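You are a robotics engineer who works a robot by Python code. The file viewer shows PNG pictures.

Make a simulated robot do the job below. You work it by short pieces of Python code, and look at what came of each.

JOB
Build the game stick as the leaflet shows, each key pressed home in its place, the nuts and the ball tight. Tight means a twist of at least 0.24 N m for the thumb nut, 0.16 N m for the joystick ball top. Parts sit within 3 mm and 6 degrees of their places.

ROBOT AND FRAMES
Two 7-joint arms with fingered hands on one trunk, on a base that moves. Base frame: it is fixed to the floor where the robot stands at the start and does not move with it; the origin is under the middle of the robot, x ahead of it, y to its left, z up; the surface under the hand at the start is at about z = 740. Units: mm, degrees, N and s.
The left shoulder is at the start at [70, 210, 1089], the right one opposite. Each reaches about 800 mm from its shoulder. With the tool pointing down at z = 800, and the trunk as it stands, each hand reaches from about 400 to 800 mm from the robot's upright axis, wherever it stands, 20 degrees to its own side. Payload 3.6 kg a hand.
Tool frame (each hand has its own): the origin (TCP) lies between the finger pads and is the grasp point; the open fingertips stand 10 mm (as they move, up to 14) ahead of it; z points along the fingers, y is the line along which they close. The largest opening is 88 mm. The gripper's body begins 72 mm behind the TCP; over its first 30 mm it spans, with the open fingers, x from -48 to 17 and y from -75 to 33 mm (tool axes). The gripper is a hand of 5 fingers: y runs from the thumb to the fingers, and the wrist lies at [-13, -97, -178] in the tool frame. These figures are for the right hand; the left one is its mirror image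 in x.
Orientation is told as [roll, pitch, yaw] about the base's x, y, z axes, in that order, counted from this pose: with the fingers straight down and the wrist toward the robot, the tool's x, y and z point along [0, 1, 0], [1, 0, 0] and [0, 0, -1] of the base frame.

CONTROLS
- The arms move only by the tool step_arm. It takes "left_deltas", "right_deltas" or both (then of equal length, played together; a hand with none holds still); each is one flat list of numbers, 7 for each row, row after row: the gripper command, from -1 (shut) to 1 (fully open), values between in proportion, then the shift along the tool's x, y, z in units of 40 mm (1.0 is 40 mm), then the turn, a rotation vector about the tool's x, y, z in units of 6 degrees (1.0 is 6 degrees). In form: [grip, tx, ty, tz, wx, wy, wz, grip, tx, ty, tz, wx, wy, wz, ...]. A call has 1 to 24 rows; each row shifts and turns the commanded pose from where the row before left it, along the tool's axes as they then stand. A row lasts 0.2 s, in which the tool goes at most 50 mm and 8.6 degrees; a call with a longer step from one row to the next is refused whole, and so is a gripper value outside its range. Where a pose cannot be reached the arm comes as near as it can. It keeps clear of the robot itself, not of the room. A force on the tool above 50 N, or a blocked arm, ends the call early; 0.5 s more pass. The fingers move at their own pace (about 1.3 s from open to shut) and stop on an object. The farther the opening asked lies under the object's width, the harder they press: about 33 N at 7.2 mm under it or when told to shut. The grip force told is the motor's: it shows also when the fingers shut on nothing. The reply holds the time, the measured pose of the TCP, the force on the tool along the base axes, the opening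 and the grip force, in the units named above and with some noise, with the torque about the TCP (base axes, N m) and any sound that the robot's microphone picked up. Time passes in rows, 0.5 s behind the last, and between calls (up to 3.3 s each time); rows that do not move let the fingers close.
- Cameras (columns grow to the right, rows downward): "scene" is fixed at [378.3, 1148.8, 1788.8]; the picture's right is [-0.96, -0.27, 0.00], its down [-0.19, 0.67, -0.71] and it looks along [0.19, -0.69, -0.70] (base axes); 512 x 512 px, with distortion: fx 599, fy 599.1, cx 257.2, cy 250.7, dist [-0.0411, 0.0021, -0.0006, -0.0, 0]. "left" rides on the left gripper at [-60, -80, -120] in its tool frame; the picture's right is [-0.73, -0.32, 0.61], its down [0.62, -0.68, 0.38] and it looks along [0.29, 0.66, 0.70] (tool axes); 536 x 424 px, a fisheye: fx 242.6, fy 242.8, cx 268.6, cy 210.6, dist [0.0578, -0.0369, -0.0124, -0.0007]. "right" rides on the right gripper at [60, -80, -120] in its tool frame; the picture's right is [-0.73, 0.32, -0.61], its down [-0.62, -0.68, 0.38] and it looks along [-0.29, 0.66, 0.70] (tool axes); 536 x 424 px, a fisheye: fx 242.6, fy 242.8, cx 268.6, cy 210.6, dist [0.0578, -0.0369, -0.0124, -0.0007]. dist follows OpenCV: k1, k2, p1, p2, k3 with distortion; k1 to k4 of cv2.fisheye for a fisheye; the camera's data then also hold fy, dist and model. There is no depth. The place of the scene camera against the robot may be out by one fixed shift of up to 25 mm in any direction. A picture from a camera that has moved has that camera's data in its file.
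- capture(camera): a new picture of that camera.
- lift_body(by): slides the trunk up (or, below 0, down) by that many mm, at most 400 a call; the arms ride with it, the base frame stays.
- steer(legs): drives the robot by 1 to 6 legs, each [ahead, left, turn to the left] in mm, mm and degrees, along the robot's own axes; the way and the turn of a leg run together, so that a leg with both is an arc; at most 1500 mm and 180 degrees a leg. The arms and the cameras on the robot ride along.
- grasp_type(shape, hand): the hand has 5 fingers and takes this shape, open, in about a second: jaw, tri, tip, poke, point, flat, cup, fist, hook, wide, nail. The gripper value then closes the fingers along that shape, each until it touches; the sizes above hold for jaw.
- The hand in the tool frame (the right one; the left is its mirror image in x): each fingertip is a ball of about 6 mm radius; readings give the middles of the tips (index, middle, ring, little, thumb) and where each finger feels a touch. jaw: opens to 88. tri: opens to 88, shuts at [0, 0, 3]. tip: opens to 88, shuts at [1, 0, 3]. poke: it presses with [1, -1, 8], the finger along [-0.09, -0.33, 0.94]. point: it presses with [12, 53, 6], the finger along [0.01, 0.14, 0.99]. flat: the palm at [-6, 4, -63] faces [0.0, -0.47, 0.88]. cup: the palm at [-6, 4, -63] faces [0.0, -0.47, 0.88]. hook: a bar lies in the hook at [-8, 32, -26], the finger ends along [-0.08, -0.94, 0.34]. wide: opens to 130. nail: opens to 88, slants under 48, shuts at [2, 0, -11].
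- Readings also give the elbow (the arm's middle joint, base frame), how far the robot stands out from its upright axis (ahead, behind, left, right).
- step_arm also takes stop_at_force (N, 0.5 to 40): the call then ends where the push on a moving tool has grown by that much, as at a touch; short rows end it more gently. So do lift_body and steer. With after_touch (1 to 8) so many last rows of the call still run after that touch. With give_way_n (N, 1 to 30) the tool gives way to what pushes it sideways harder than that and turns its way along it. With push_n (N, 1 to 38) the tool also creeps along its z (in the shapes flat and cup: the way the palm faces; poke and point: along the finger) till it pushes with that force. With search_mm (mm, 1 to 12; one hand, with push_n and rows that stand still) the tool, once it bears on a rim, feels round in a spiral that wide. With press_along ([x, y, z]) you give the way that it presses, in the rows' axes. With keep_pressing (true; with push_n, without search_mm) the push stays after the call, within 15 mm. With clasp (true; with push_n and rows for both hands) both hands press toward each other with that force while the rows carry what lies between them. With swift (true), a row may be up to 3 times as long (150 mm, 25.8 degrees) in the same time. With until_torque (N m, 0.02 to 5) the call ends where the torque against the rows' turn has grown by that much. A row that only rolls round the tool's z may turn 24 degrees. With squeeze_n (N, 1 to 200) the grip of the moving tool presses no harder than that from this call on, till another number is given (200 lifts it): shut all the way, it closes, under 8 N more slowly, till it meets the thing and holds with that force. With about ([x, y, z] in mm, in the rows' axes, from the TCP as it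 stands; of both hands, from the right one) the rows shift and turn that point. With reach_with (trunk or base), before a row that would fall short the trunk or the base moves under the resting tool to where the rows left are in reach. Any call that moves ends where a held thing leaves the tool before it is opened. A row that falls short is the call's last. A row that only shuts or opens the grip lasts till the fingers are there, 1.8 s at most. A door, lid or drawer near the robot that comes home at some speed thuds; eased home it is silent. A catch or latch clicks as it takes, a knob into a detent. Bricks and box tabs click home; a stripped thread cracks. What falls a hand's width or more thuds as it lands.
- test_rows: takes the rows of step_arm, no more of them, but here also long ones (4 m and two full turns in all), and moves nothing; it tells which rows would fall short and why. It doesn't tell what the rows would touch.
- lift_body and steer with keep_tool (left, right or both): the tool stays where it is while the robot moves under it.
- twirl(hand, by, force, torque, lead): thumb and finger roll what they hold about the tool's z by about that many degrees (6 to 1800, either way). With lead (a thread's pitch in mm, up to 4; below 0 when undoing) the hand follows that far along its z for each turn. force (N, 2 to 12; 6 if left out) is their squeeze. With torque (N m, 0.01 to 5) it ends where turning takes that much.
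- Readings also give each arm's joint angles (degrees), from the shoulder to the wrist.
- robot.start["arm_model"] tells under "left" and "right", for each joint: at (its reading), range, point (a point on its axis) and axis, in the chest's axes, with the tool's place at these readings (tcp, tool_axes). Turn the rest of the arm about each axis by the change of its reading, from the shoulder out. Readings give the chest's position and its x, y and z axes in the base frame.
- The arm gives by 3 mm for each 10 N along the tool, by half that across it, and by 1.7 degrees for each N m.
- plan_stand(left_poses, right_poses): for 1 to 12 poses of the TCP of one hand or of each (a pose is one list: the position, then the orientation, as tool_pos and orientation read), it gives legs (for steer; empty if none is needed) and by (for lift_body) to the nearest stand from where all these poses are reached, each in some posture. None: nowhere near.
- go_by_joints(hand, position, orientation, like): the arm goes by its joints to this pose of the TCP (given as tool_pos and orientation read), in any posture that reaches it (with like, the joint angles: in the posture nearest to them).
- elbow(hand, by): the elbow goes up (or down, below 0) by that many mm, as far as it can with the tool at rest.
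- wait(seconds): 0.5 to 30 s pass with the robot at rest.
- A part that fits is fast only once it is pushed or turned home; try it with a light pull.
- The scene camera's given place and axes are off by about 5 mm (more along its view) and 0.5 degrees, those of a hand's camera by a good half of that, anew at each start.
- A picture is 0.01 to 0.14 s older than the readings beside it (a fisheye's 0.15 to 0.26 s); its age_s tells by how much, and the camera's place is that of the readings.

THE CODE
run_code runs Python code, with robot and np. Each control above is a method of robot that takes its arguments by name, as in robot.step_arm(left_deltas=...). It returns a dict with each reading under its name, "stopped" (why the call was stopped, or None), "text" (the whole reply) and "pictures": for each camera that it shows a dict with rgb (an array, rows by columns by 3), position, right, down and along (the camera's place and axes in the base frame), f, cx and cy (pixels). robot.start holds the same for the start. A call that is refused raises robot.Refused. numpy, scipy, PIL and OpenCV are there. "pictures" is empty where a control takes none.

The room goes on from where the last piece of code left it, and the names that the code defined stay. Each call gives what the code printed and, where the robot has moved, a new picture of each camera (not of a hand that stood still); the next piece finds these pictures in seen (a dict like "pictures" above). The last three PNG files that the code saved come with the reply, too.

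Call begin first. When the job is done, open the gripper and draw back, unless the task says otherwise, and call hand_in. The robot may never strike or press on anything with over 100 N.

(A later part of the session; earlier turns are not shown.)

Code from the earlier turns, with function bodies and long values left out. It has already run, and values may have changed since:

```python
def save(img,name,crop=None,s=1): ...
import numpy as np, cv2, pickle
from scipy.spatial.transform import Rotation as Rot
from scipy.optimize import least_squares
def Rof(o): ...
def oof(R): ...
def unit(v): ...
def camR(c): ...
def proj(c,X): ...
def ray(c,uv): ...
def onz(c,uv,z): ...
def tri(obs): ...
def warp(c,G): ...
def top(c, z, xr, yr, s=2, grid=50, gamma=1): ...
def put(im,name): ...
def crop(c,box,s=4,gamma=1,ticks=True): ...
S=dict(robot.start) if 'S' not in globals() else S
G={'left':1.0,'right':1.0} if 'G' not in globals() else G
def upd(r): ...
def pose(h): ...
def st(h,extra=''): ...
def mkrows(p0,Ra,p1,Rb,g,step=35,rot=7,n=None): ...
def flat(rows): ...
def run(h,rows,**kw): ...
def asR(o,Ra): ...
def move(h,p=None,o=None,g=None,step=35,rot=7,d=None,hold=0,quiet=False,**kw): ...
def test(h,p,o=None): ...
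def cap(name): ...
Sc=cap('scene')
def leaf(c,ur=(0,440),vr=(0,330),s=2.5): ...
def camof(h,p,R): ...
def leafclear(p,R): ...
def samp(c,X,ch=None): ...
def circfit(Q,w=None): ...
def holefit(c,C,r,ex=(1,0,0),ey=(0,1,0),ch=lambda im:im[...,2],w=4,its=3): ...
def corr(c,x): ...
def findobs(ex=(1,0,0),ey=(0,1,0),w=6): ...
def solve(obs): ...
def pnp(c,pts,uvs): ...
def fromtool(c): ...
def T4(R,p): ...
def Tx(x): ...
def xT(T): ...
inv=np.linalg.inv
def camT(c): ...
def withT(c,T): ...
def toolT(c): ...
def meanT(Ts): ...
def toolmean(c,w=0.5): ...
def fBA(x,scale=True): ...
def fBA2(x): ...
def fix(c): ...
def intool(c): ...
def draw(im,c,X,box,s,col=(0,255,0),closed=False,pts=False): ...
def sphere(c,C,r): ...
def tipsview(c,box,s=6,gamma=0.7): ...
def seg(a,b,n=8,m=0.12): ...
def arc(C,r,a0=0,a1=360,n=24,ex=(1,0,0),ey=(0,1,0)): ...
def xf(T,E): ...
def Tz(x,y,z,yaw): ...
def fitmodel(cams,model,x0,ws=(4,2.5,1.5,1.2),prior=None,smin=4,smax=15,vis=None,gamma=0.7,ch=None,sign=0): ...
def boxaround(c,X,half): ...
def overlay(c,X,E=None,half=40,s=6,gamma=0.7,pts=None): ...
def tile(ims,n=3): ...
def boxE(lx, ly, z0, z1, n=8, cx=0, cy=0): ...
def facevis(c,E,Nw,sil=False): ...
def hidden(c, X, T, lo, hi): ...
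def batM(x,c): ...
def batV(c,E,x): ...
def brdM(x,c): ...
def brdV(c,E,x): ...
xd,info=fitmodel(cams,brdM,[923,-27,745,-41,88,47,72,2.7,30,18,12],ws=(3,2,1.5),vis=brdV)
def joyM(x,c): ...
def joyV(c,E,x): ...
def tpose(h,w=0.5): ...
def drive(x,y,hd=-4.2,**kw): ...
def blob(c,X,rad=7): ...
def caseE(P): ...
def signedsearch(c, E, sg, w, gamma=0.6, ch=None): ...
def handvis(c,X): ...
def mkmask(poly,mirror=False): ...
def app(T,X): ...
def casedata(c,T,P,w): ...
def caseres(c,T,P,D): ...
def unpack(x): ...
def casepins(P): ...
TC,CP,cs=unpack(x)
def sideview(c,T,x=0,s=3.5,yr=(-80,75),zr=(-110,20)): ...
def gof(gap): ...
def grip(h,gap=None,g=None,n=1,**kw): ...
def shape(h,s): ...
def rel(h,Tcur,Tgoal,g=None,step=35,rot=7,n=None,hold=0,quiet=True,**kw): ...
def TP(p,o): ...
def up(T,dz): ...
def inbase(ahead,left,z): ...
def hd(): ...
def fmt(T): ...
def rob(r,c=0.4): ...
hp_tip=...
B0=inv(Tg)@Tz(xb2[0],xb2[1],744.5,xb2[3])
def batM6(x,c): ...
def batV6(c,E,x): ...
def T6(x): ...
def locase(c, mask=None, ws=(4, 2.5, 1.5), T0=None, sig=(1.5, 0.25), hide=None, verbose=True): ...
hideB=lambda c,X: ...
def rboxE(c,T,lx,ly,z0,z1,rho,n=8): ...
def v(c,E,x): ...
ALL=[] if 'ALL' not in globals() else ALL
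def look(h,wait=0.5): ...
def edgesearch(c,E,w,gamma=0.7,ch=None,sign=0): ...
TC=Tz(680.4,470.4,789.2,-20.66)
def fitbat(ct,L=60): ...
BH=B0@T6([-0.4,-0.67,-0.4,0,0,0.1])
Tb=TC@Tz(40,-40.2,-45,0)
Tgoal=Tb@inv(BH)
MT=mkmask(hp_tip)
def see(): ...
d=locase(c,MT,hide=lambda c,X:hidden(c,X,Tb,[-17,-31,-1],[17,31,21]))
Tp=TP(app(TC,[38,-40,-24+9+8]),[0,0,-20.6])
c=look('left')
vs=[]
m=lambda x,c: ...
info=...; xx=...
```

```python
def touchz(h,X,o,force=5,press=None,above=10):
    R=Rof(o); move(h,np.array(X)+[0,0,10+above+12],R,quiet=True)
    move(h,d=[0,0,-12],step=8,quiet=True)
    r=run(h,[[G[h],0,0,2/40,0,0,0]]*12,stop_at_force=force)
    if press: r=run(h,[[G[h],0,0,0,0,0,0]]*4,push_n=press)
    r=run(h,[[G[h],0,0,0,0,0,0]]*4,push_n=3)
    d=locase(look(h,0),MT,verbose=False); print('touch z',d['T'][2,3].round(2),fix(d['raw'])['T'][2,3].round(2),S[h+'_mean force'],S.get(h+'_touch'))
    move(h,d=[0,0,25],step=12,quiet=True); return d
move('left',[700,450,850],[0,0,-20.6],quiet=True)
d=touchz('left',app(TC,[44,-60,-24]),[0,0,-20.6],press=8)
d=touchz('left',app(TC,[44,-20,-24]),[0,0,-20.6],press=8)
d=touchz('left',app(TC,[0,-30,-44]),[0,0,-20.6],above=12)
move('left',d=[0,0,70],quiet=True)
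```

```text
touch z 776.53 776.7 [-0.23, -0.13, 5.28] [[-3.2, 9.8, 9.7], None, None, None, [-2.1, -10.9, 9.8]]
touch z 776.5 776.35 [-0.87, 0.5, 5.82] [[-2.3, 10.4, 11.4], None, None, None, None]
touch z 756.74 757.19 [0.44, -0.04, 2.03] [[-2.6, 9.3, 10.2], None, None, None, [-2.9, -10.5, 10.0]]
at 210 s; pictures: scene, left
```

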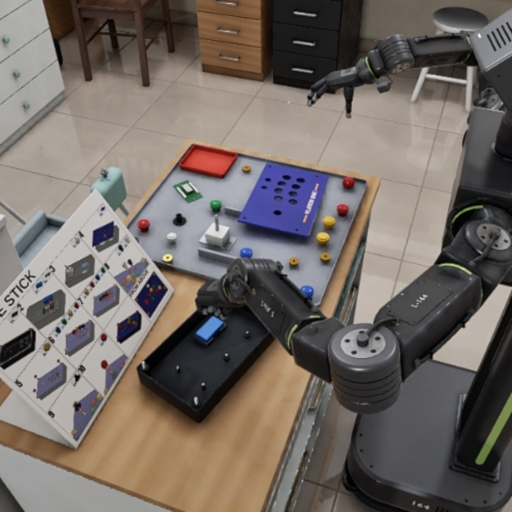

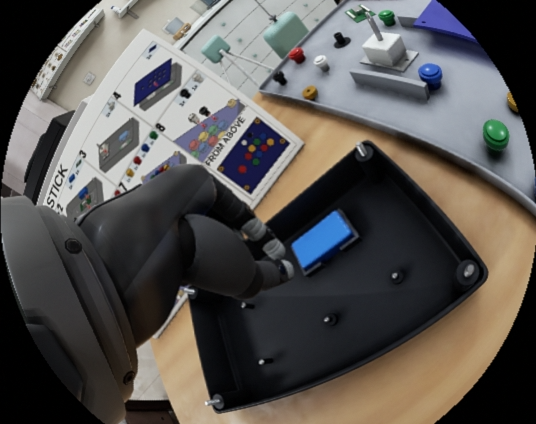

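```python
put(tile([top(Sc,z,(-250,500),(-400,400),0.9,grid=100,gamma=0.6) for z in (100,250)],2),'a.png')
for yaw in (-41,49):
    print(yaw,robot.plan_stand(left_poses=[[922,-28,760,0,0,yaw],[922,-28,850,0,0,yaw]])['text'])
print(robot.plan_stand(left_poses=[[975,150,770,0,0,0],[975,215,770,0,0,0],[975,215,850,0,0,0]])['text'])
cb=[c for c in ALL if True]
```

```text
-41 legs: [[525.0, -750.0, 0.0]]
by: 0.0
49 legs: [[375.0, -750.0, 0.0]]
by: 0.0
legs: [[0.0, 0.0, -60.0]]
by: -100.0
at 210 s; pictures: scene, a.png
```

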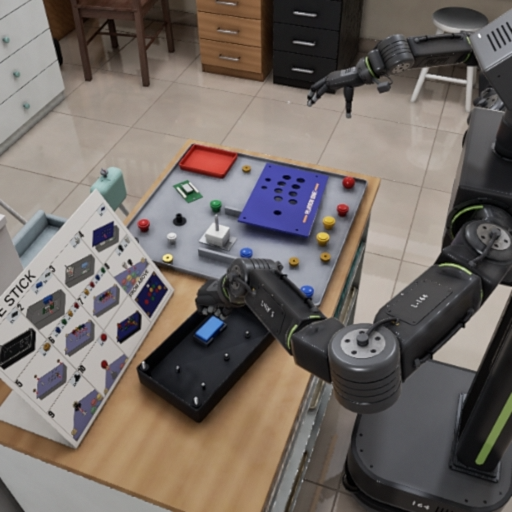

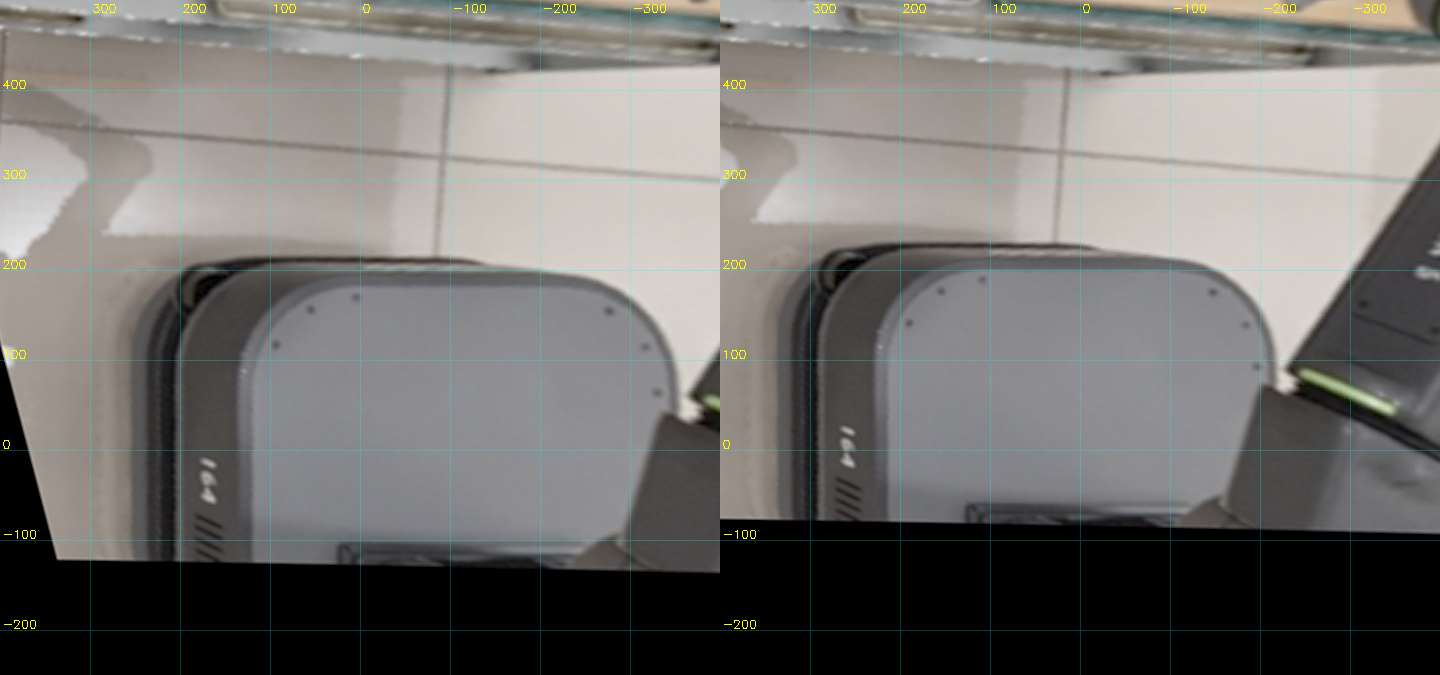

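```python
lib13=r'''
def ay(a,y): return a+0.075*y
def leg_to(cur,x,y,h):
    a=np.radians(cur[2]); d=np.array([x-cur[0],y-cur[1]])
    return [float(d@[np.cos(a),np.sin(a)]),float(d@[-np.sin(a),np.cos(a)]),float(h-cur[2])]
def stand(a,y,h=-4.3):
    bx,by,bh=S['robot x, y, heading']
    if abs(h-bh)>8:
        if bx-0.075*by>90: upd(robot.steer(legs=[leg_to((bx,by,bh),ay(80,by),by,bh)]))
        bx,by,bh=S['robot x, y, heading']
        upd(robot.steer(legs=[[0,0,float(h-bh)]]))
        if S['stopped']: print('STOP',S['stopped']); return
    for i in range(2):
        cur=S['robot x, y, heading']; L=leg_to(cur,ay(a,y),y,h)
        if i==0 or np.hypot(*L[:2])>15: upd(robot.steer(legs=[L]))
        if S['stopped']: print('STOP',S['stopped']); break
    print('base',S['robot x, y, heading'])
def path(h,pts,**kw):
    p0,Ra=pose(h); rows=[]
    for p,o in pts:
        Rb=asR(o,Ra); rows+=mkrows(p0,Ra,p,Rb,G[h],**kw); p0,Ra=np.array(p,float),Rb
    return rows
def testpath(h,pts):
    rows=path(h,pts,step=100,rot=20); t=robot.test_rows(**{h+'_deltas':flat(rows[:24])})['text']; return t.split('\n')[0]
'''
open('lib13.py','w').write(lib13); exec(lib13)
move('left',inbase(470,260,950),[0,0,hd()+10],quiet=True)
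stand(165,300,-94.3)
print(S['left_tool_pos'],S['left_orientation'],S['left_joint angles'],S['trunk travel left (down, up)'])
print(testpath('left',[([700,-100,930],[0,0,-55]),([922,-28,850],[0,0,-41]),([922,-28,760],[0,0,-41])]))
print(testpath('left',[([700,-100,930],[0,0,-30]),([922,-28,850],[0,0,49]),([922,-28,760],[0,0,49])]))
```

```text
base [190.3, 296.1, -93.5]
[416.0, -194.2, 948.6] [-0.1, 0.0, -83.8] [113.8, 69.4, -109.3, 129.2, 63.0, -74.6, 73.9] [-628.0, 312.0]
every row is in reach
left hand would fall short: row 2, 3, 4, 5, 6, 7, 8 (row 2: joint 3, 6 at its end (1 is at the shoulder); short by 84.0 mm and 15.0 degrees; another posture of the arm reaches the last pose; with reach_with the robot looks for a place from which the rows are in reach)
at 219 s; pictures: scene, right, left
```

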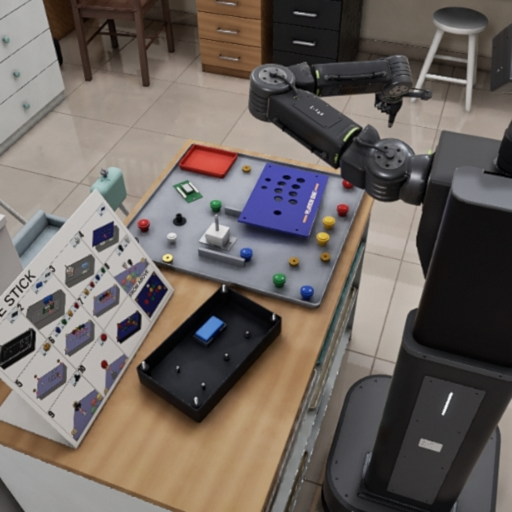

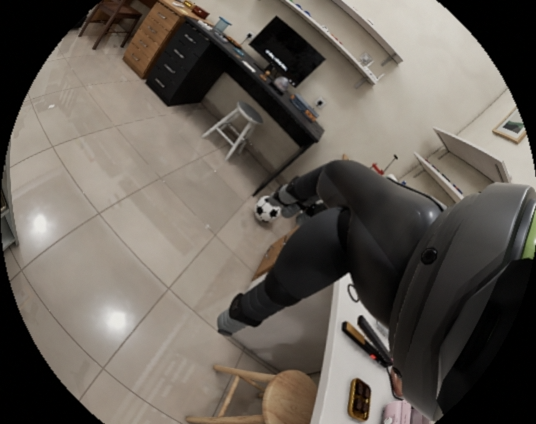

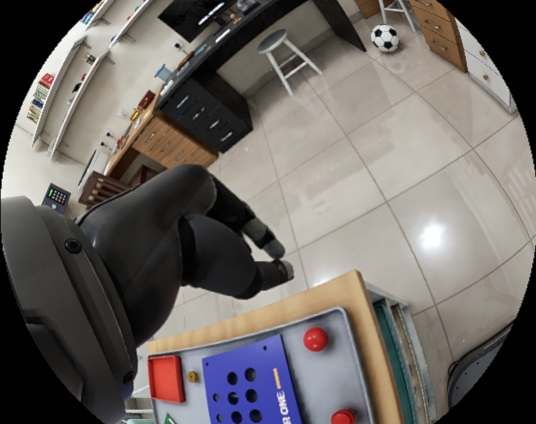

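```python
cr=look('right',0); print(S['right_tool_pos'],S['right_elbow'],S['stands out'])
for uv in ((335,280),(313,420)): print(onz(cr,uv,750),onz(cr,uv,900))
print(onz(cr,(219,368),0),onz(cr,(188,420),0),onz(cr,(220,332),0),onz(cr,(263,405),600))
shape('left','tri')
run('left',path('left',[([700,-100,930],[0,0,-55]),([900,-5,850],[0,0,-41])]))
BV=[]
for p,o in (([940,-10,830],[0,0,-41]),([930,10,820],[0,0,-70]),([950,-20,830],[0,-5,-10]),([922,-28,800],[0,0,-41])):
    t=test('left',p,o)
    if not t.startswith('every'): print(p,o,t); continue
    move('left',p,o,quiet=True,g=gof(60)); BV.append(look('left'))
print(S['left_joint angles'],S['left_elbow'])
put(tile([overlay(c,xd[:3],half=64,s=5) for c in BV],2),'a.png')
```

```text
[-139.9, -134.8, 999.7] [-333.7, 241.8, 1107.0] [513.0, 267.0, 556.0, 585.0]
[-534.81 -573.63  750.  ] [-344.41 -333.11  900.  ]
[-505.48 -137.16  750.  ] [-327.76  -85.2   900.  ]
[-645.93 -445.65    0.  ] [-604.91 -127.94    0.  ] [-572.38 -624.29    0.  ] [-491.4  -177.77  600.  ]
[91.9, 109.3, -112.2, 76.5, 74.7, -36.5, 32.0] [698.0, 270.1, 1077.6]
at 232 s; pictures: scene, left, a.png
```

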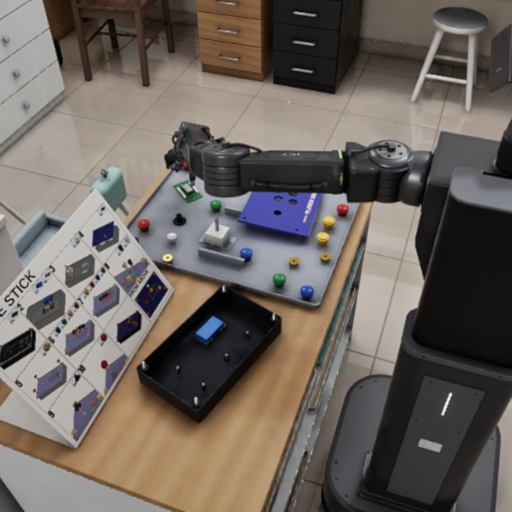

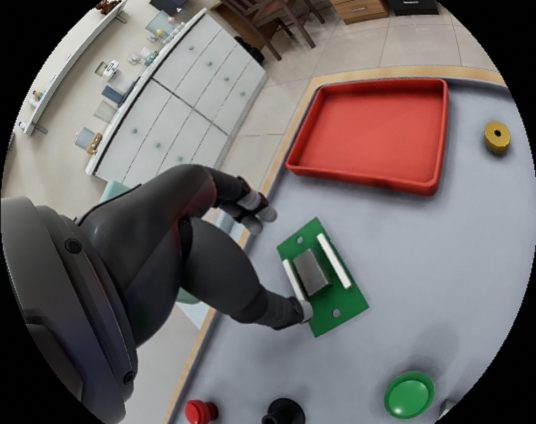

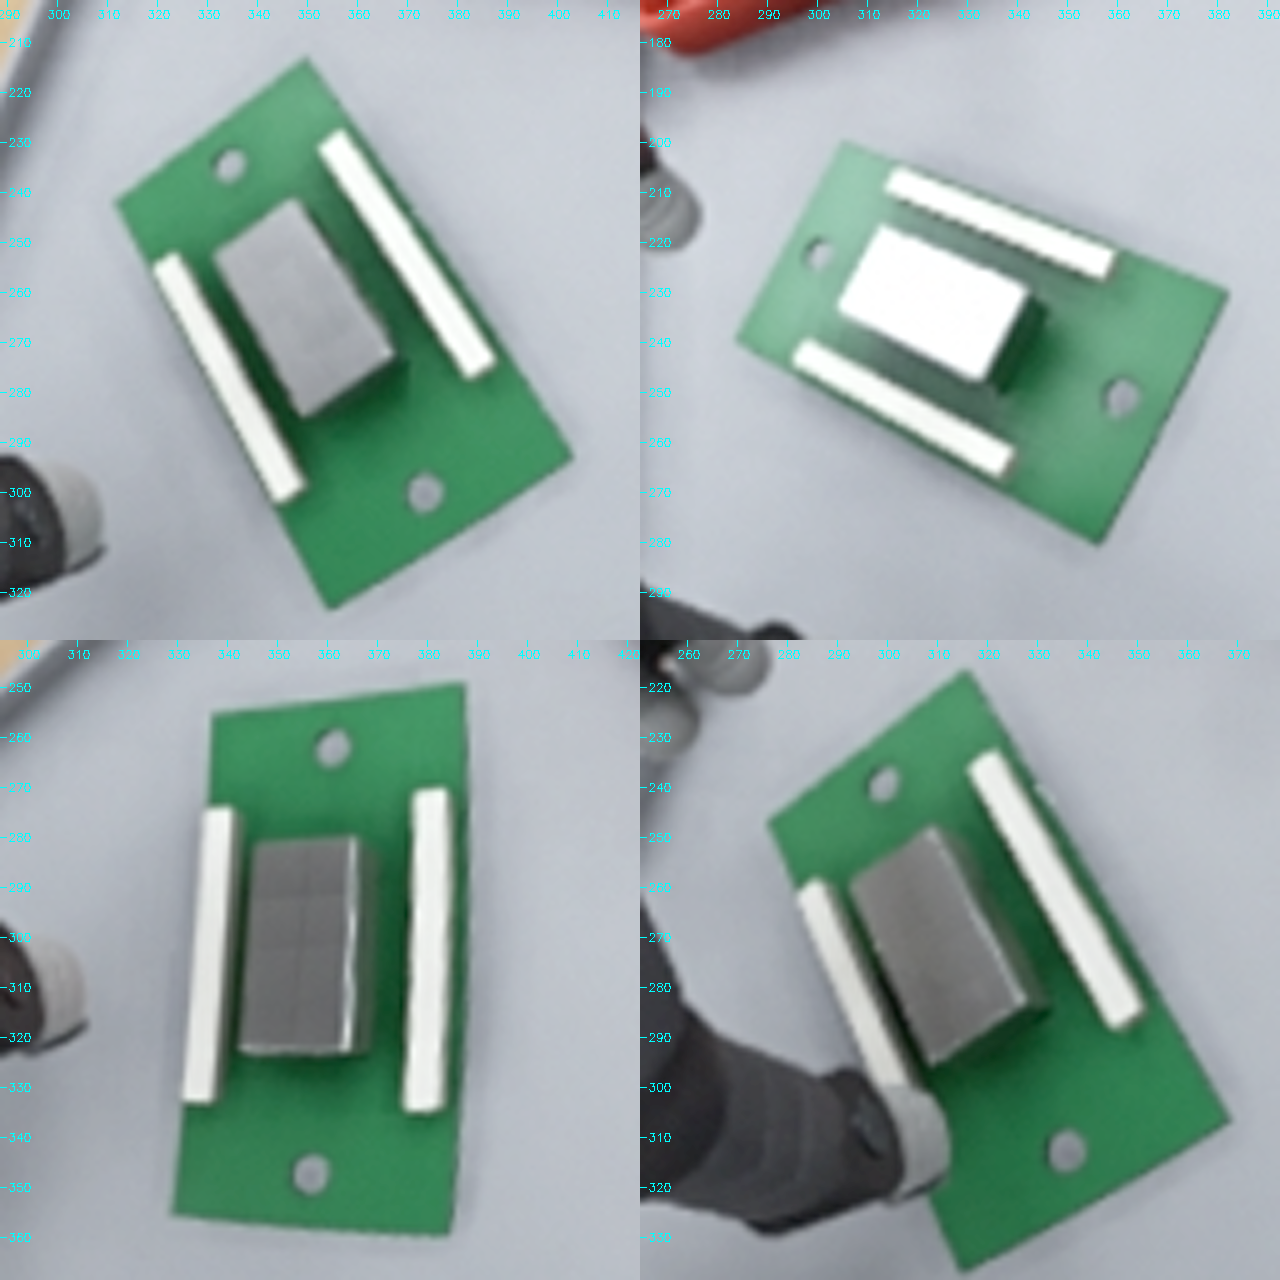

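```python
r=upd(robot.elbow(hand='right',by=-150)); print(S['right_elbow'],S['stands out'],S['right_joint angles'])
def brdE(g):
    return np.concatenate([boxE(g[0],g[1],-1.6,0,12)[0][48:96],arc([g[2]/2,0,0],g[3],n=12),arc([-g[2]/2,0,0],g[3],n=12),boxE(g[4],g[5],0,g[6])[0][32:64],
       boxE(g[7],g[8],0,g[9],cy=g[10])[0][32:64],boxE(g[7],g[8],0,g[9],cy=-g[10])[0][32:64]])
def brdvis(c,E,T,g):
    v=~hidden(c,E[:,0],T,[-g[4]/2+.3,-g[5]/2+.3,0],[g[4]/2-.3,g[5]/2-.3,g[6]-.5])
    for s in (-1,1): v&=~hidden(c,E[:,0],T,[-g[7]/2+.3,s*g[10]-g[8]/2+.3,0],[g[7]/2-.3,s*g[10]+g[8]/2-.3,g[9]-.5])
    return v*handvis(c,E[:,0])*1.0
g0=[90,48,72,2.9,35,20,12,52,5,5,19]
hp_tri=[(0,190),(75,210),(185,160),(215,165),(280,208),(262,238),(250,240),(252,252),(265,282),(308,298),(314,316),(275,333),(235,322),(185,292),(140,345),(130,424),(0,424)]
for c in BV: c['mask']=mkmask(hp_tri)
xd2,info=fitmodel(BV,lambda x,c:xf(Tz(*x[:4]),brdE(x[4:])),np.r_[xd[:4],g0],ws=(4,3,2,1.5),vis=lambda c,E,x:brdvis(c,E,Tz(*x[:4]),x[4:]));print(xd2,info)
put(tile([overlay(c,xd[:3],xf(Tz(*xd2[:4]),brdE(xd2[4:])),half=64,s=5) for c in BV],2),'a.png')
```

```text
[-332.6, 239.9, 1097.4] [513.0, 267.0, 811.0, 583.0] [52.0, 91.5, -37.9, 135.0, 68.3, -57.3, 42.3]
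[922.73 -28.91 744.63 -41.15  90.78  48.1   72.15   2.64  33.81  18.02  12.75  50.25   5.07   5.94  19.06] {'n': 634, 'N': 672, 'med': 0.23}
at 235 s; pictures: scene, a.png
```

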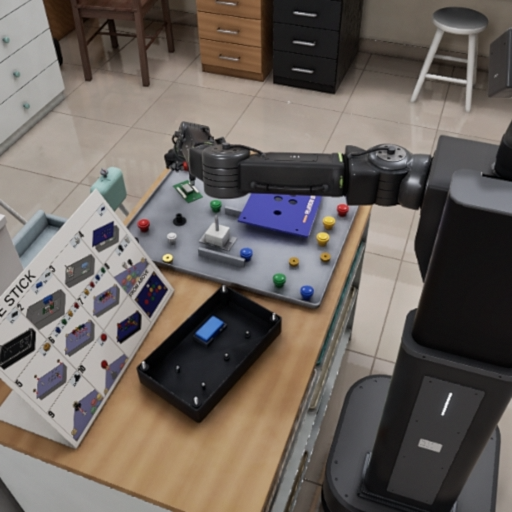

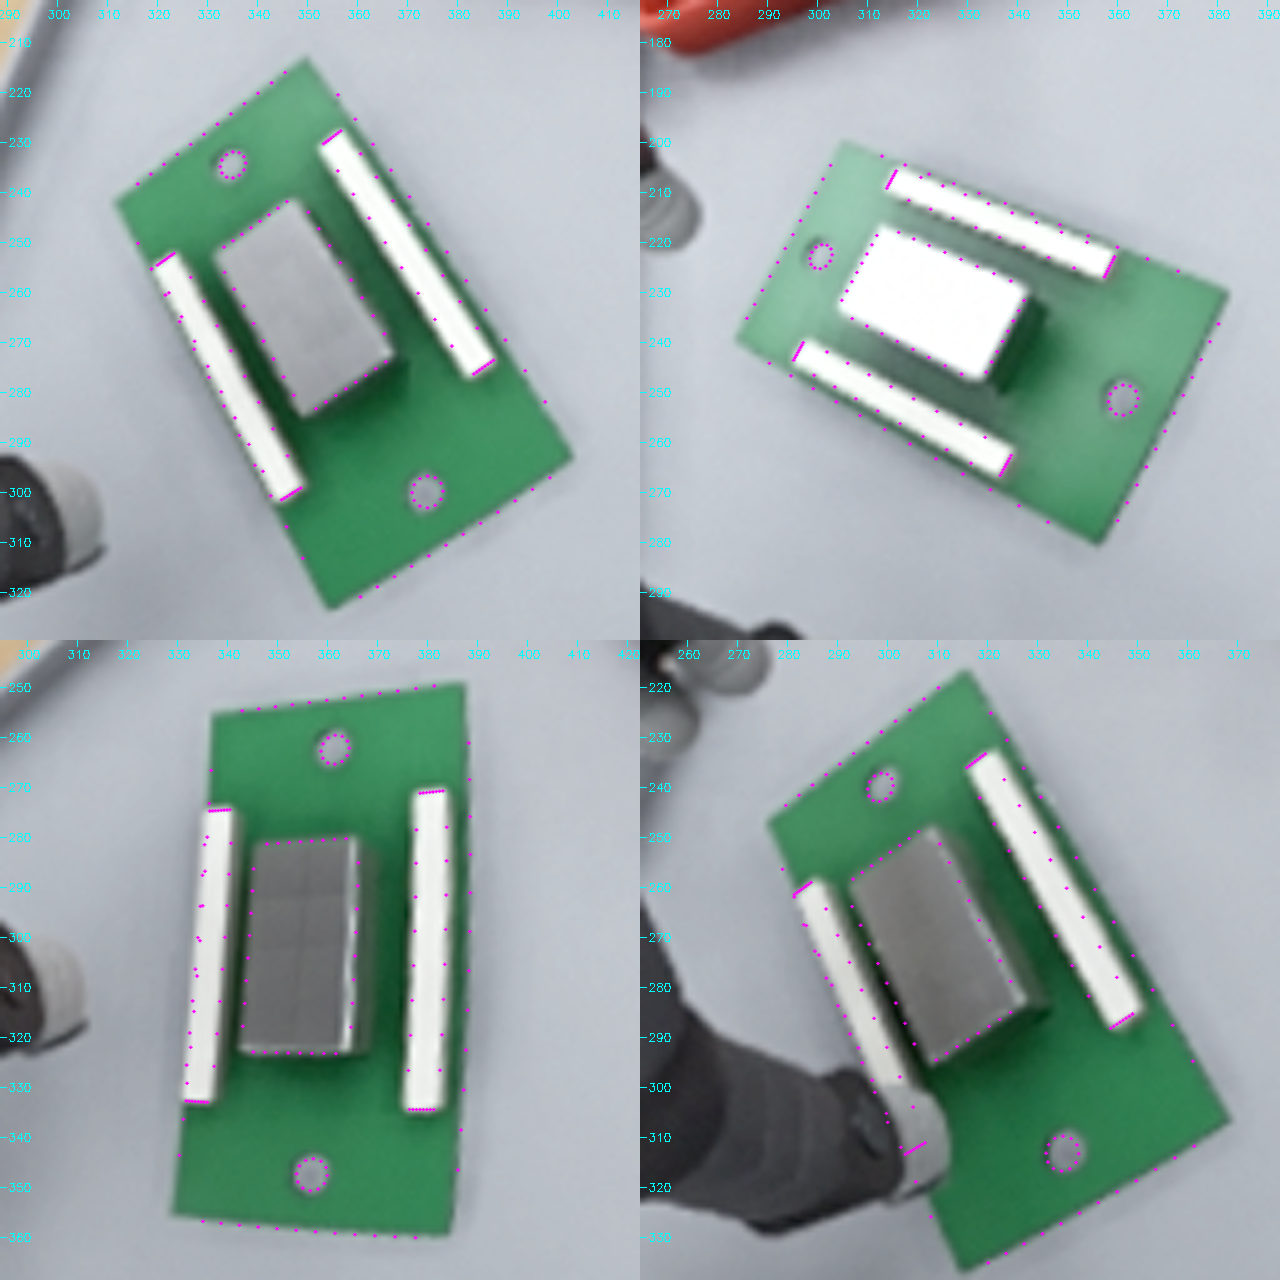

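```python
gB=np.array([90.3,48,72,2.75,34,18,12.5,50,5,5.6,19])
def fitbrd(c,T0,prior,ws=(4,3,2,1.5)):
    x,info=fitmodel([c],lambda x,c:xf(T0@T6(x),brdE(gB)),np.zeros(6),ws=ws,vis=lambda c,E,x:brdvis(c,E,T0@T6(x),gB),prior=prior);print('board',x,info); return T0@T6(x)
TB=fitbrd(BV[-1],Tz(922.7,-28.9,745.2,-41.15),[3,3,1,.2,.2,2])
Gb=TP([0,0,11.5],[0,0,0])
rel('left',BV[-1]['T'],TB@up(Gb,20),g=gof(46),step=10)
c=look('left'); c['mask']=mkmask(hp_tri); TB=fitbrd(c,TB,[3,3,1,.2,.2,2]); print(fmt(TB),fmt(c['T']))
rel('left',c['T'],TB@Gb,step=5,stop_at_force=3,quiet=False)
c=look('left'); c['mask']=mkmask(hp_tri); TB=fitbrd(c,TB,[3,3,1,.2,.2,2]); print(xT(inv(TB@Gb)@c['T']))
put(overlay(c,TB[:3,3],xf(TB,brdE(gB)),half=80,s=6),'a.png')
```

```text
board [-0.45 -1.05  0.11  0.02 -0.01  0.05] {'n': 148, 'N': 168, 'med': 0.09}
board [-0.1   0.92  1.1   0.    0.04  0.05] {'n': 138, 'N': 168, 'med': 0.14}
[922.19 -28.63 746.42] [-179.96   -0.02   48.95] [922.66 -28.3  777.71] [  0.13   0.06 -41.07]
 left t 237.8 p [922.3, -29.1, 756.9] o [0.0, 0.1, -41.1] F [-0.4, -0.6, 0.1] M [-0.02, 0.03, 0.05] gap 45.8 gf 0.0 stop: None
    | left_touch: [[-11.3, 31.1, 9.6], -, -, -, -]
    | left joints allow a turn about the tool's z of: [0.0, -100.0]
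board [ 0.6  -0.22 -1.94 -0.07  0.06  0.04] {'n': 76, 'N': 168, 'med': 0.12}
[-0.64 -0.22 -0.64  0.02  0.11  0.06]
at 238 s; pictures: scene, left, a.png
```

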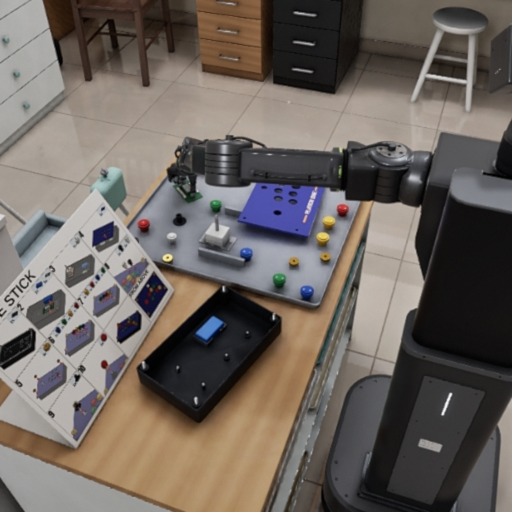

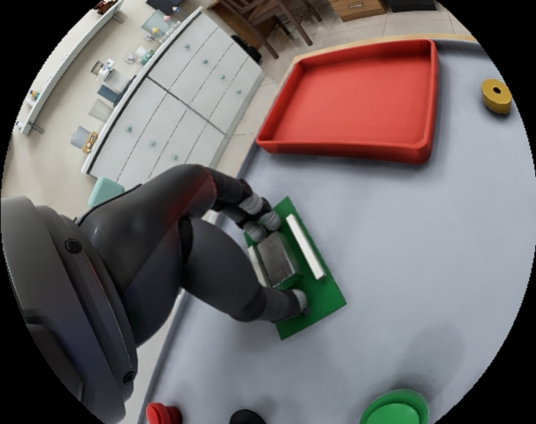

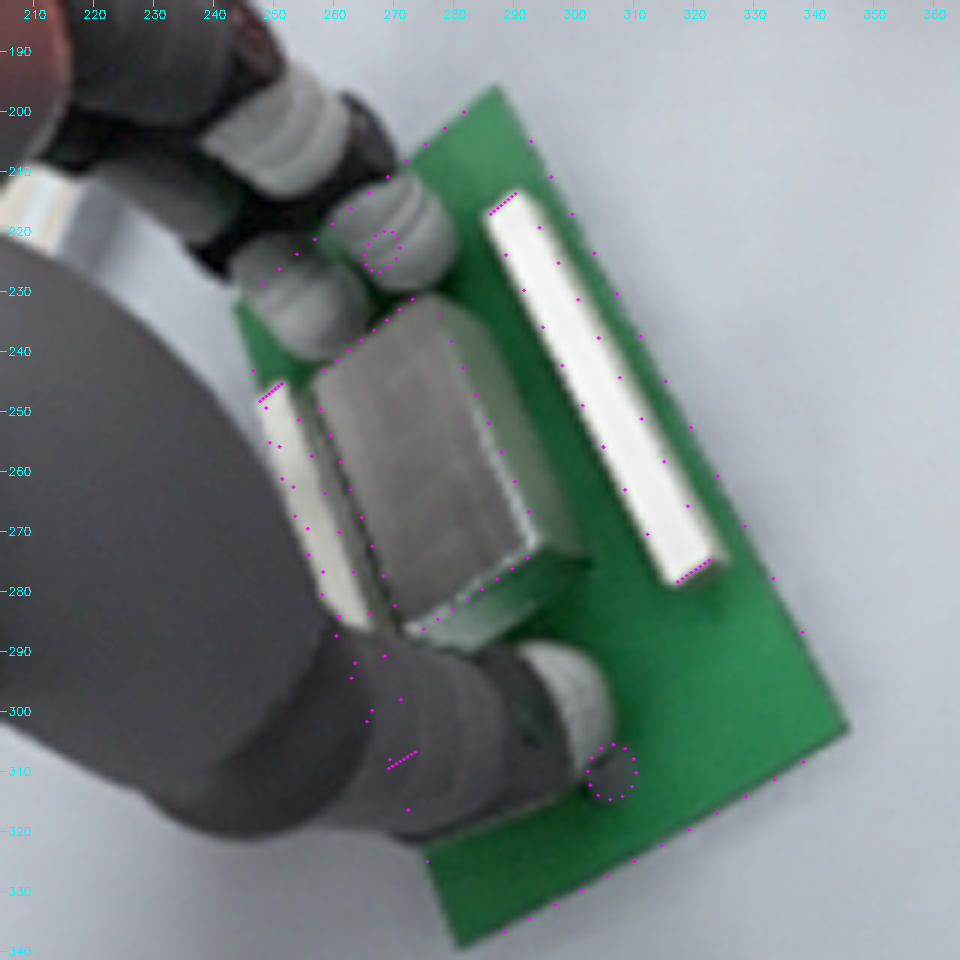

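```python
run('left',[[G['left'],0,0,-0.6/40,0,0,0]])
r=grip('left',g=-1,squeeze_n=12); st('left')
move('left',d=[0,0,16],step=6); move('left',d=[0,0,70],step=25,quiet=True)
c=look('left'); ct=intool(c); 
hp_tri34=[(0,190),(75,210),(185,160),(215,165),(265,200),(285,228),(262,248),(250,244),(252,252),(265,280),(300,278),(306,300),(275,316),(235,320),(185,292),(140,345),(130,424),(0,424)]
MB=mkmask(hp_tri34); ct['mask']=MB
DH=fitbrd(ct,inv(Gb),[2,2,1.5,3,3,3]); print(DH)
put(overlay(ct,DH[:3,3],xf(DH,brdE(gB)),half=80,s=6),'a.png')
```

```text
left t 239.8 p [922.5, -28.8, 756.9] o [0.1, 0.1, -41.1] F [0.0, 0.5, -0.3] M [0.01, 0.0, 0.02] gap 31.3 gf 11.7 stop: None
    | left_mean force: [0.03, 0.08, 0.24]
    | left_touch: [[-8.0, 16.5, 4.3], [7.4, 14.9, 3.4], -, -, [0.4, -19.0, 2.3]]
    | right_mean force: [-0.09, -0.03, 0.14]
    | left joints allow a turn about the tool's z of: [0.0, -100.0]
 left t 241.1 p [921.1, -28.2, 771.9] o [0.1, 0.1, -41.1] F [0.4, -0.6, -0.3] M [0.0, 0.0, 0.01] gap 27.7 gf 11.5 stop: None
    | left_touch: [[-6.6, 15.7, 2.9], [8.0, 16.7, 2.5], -, -, [0.0, -18.4, 2.6]]
    | left joints allow a turn about the tool's z of: [0.0, -100.0]
board [-1.39  0.75 -0.95  0.53 -0.26 -0.7 ] {'n': 75, 'N': 168, 'med': 0.11}
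[[-0.01  1.   -0.01  0.75]
 [ 1.    0.01 -0.   -1.39]
 [-0.   -0.01 -1.   12.45]
 [ 0.    0.    0.    1.  ]]
at 243 s; pictures: scene, left, a.png
```

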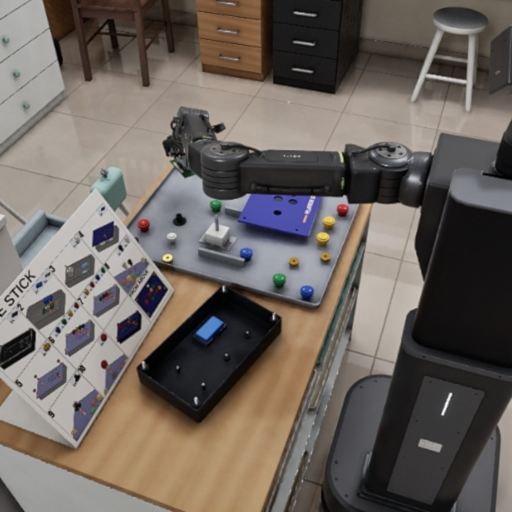

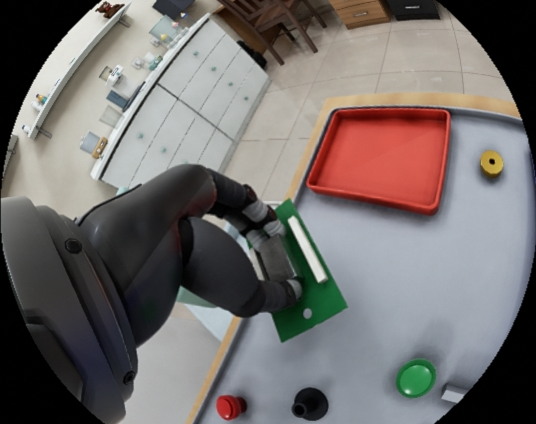

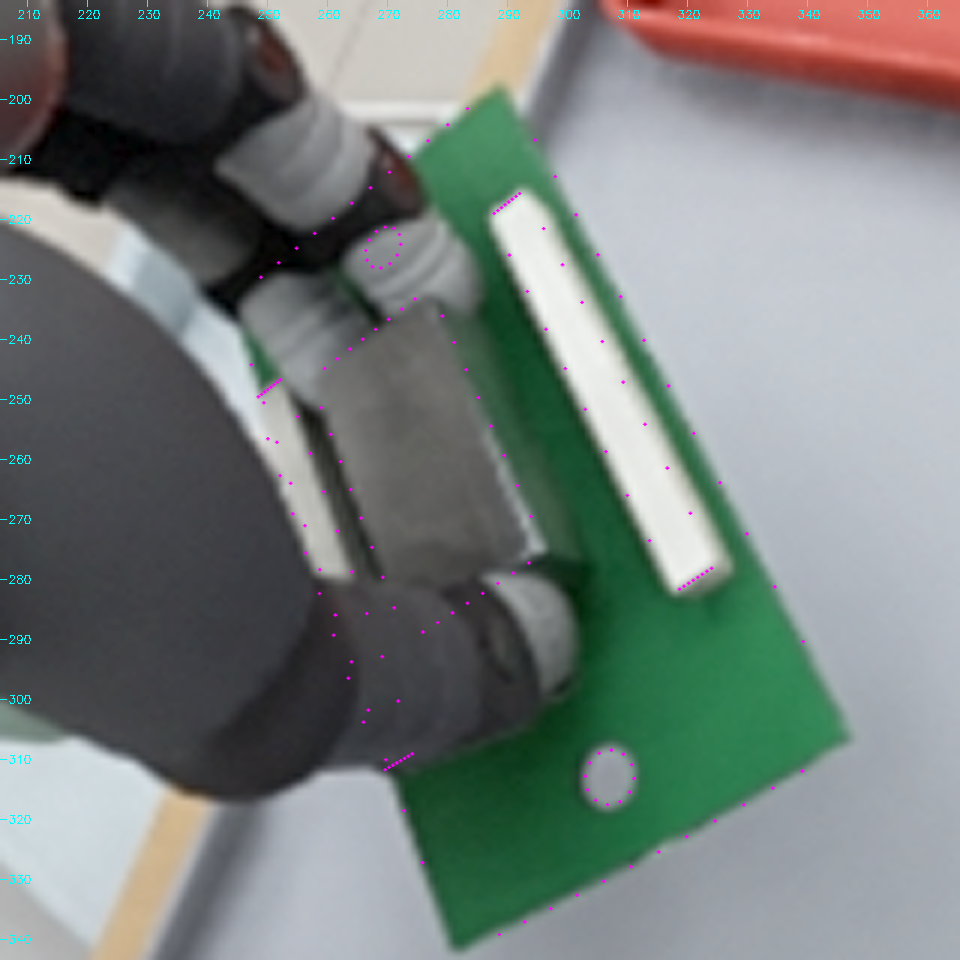

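```python
lib14=r'''
AM=robot.start['arm_model']
def fk(h,q,pts=False):
    m=AM[h]; T=np.eye(4); P_=[]
    for i in range(7):
        p=np.array(m['point'][i]); P_.append(T[:3,:3]@p+T[:3,3])
        R=Rot.from_rotvec(unit(m['axis'][i])*np.radians(q[i]-m['at'][i])).as_matrix(); T=T@T4(R,p-R@p)
    u,s,vt=np.linalg.svd(np.array(m['tool_axes']).T); T=T@T4(u@vt,m['tcp'])
    return (T,np.array(P_)) if pts else T
def ik(h,Tw,base,zc=1089,q0=None):
    Tc=inv(Tz(base[0]+2,base[1],zc,base[2]))@Tw; rg=np.array(AM[h]['range']); mid=rg.mean(1); half=(rg[:,1]-rg[:,0])/2
    q0=np.array([85,70,-80,100,65,-55,40.] if q0 is None else q0)
    def f(q):
        e=xT(inv(Tc)@fk(h,q)); return np.r_[e[:3],e[3:]*3,((q-mid)/half)**4*1.0]
    s=least_squares(f,np.clip(q0,rg[:,0]+1,rg[:,1]-1),bounds=(rg[:,0],rg[:,1]))
    return s.x,round(float(np.linalg.norm(s.fun[:6])),1),round(float((half-np.abs(s.x-mid)).min()))
'''
open('lib14.py','w').write(lib14); exec(lib14)
print(fmt(Tz(*S['chest position'],hd())@fk('left',S['left_joint angles'])),S['left_tool_pos'])
Td=TC@Tz(-30,-45,-38,-90); Tgoal=Td@inv(DH); print(fmt(Tgoal))
for b in ((100,400,-4),(100,500,-4),(100,450,-45),(110,550,-45),(110,650,-70),(120,750,-94),(120,650,-94)):
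    print(b,[ik('left',up(Tgoal,z),b) for z in (0,120)])
```

```text
[922.64 -21.33 843.77] [ -0.01  -0.14 -40.69] [920.8, -27.8, 843.0]
[635.36 437.73 763.65] [  -0.52    0.26 -109.96]
(100, 400, -4) [(array([ 76.39,  28.36, -95.24,  69.06, 120.22, -62.82, -77.57]), 0.0, 18), (array([  92.87,   31.47, -100.18,   76.65,  129.48,  -67.26,  -70.7 ]), 0.0, 14)]
(100, 500, -4) [(array([ 75.18,  13.  , -93.  ,  58.53, 116.77, -61.9 , -71.88]), 0.0, 19), (array([ 90.42,  16.39, -96.53,  67.06, 126.03, -65.76, -64.18]), 0.0, 15)]
(100, 450, -45) [(array([ -6.59,  84.27, -16.13, 104.57, 114.26, -49.56, -66.58]), 0.0, 31), (array([ 31.66,  97.02, -41.55, 111.3 , 124.49, -57.29, -60.47]), 0.0, 24)]
(110, 550, -45) [(array([ 48.56,  72.63, -67.37, 102.04, 103.34, -48.63, -49.78]), 0.0, 32), (array([ 80.69,  78.55, -84.67, 108.75, 111.23, -58.2 , -42.13]), 0.0, 23)]
(110, 650, -70) [(array([ 50.63,  96.19, -82.41, 106.99, 118.45, -29.88, -52.75]), 0.0, 37), (array([ 65.51, 104.05, -75.58, 113.76, 115.24, -48.93, -40.33]), 0.0, 30)]
(120, 750, -94) [(array([  79.56,  116.74, -112.91,  104.89,  121.58,  -29.24,  -54.43]), 0.0, 30), (array([ 80.12, 125.21, -91.29, 111.63, 115.52, -49.11, -40.4 ]), 0.0, 22)]
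(120, 650, -94) [(array([  79.15,  132.82, -116.98,  110.99,  127.91,  -32.41,  -70.61]), 0.0, 14), (array([ 76.83, 142.54, -94.27, 117.85, 125.22, -50.08, -56.72]), 0.0, 4)]
at 243 s; pictures: none, as the robot has not moved
```

```python
move('left',d=[0,0,90],quiet=True)
p=inbase(440,330,930); print(testpath('left',[([750,-110,930],[0,0,-65]),(p,[0,0,-94])]))
run('left',path('left',[([750,-110,930],[0,0,-65]),(p,[0,0,-94])],step=30,rot=5)); st('left')
stand(72,520,-45)
print(testpath('left',[(Tgoal[:3,3]+[0,0,120],Tgoal[:3,:3]),(Tgoal[:3,3],Tgoal[:3,:3])]))
move('left',Tgoal[:3,3]+[0,0,130],Tgoal[:3,:3],rot=5,quiet=True)
move('left',Tgoal[:3,3]+[0,0,65],Tgoal[:3,:3],step=20)
def seeD():
    global DH,Tgoal
    c=look('left'); ct=intool(c); ct['mask']=MB
    DH=fitbrd(ct,DH,[1,1,0.5,1,1,2],ws=(2.5,1.5)); Tgoal=Td@inv(DH)
    d=locase(c,MB,hide=lambda c,X:hidden(c,X,c['T']@DH,[-47,-26,-3],[47,26,6])|hidden(c,X,Tb,[-17,-31,-1],[17,31,22])|(app(inv(TC),X)[:,2]<-31)&(app(inv(TC),X)[:,0]>10))
    e=xT(inv(Td)@d['T']@DH); print('err',e,S['left_mean force']); return d,e
d,e=seeD()
put(overlay(d,TC[:3,3],np.concatenate([d['E'],xf(d['T']@DH,brdE(gB))]),half=190,s=3,pts=app(TC,casepins(CP))),'a.png')
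```

```text
every row is in reach
 left t 247.8 p [492.0, -163.2, 931.1] o [0.0, -0.2, -94.0] F [-0.8, -0.2, -1.6] M [0.01, -0.02, 0.0] gap 27.9 gf 12.1 stop: None
    | left_touch: [[-7.0, 15.7, 3.6], [7.6, 16.5, 2.1], -, -, [-0.6, -18.2, 2.8]]
    | left joints allow a turn about the tool's z of: [90.0, -20.0]
base [109.2, 521.8, -45.2]
every row is in reach
 left t 258.4 p [634.8, 439.2, 828.4] o [-0.5, 0.2, -109.9] F [-0.6, 0.0, -0.4] M [0.0, -0.02, 0.02] gap 27.4 gf 12.3 stop: None
    | left_touch: [[-7.0, 16.4, 3.4], [7.0, 15.2, 3.0], -, -, [-0.1, -17.3, 2.5]]
    | left joints allow a turn about the tool's z of: [80.0, -90.0]
board [ 0.45 -0.01  0.06 -0.1   0.57 -0.55] {'n': 82, 'N': 168, 'med': 0.19}
locase [-0.36 -0.63 -0.32 -0.01 -0.02 -0.03] n 33 pins 1 med 0.1
err [-0.54 -1.15 65.12 -0.02  0.48 -0.54] [0.12, 0.19, -0.31]
at 259 s; pictures: scene, right, left, a.png
```

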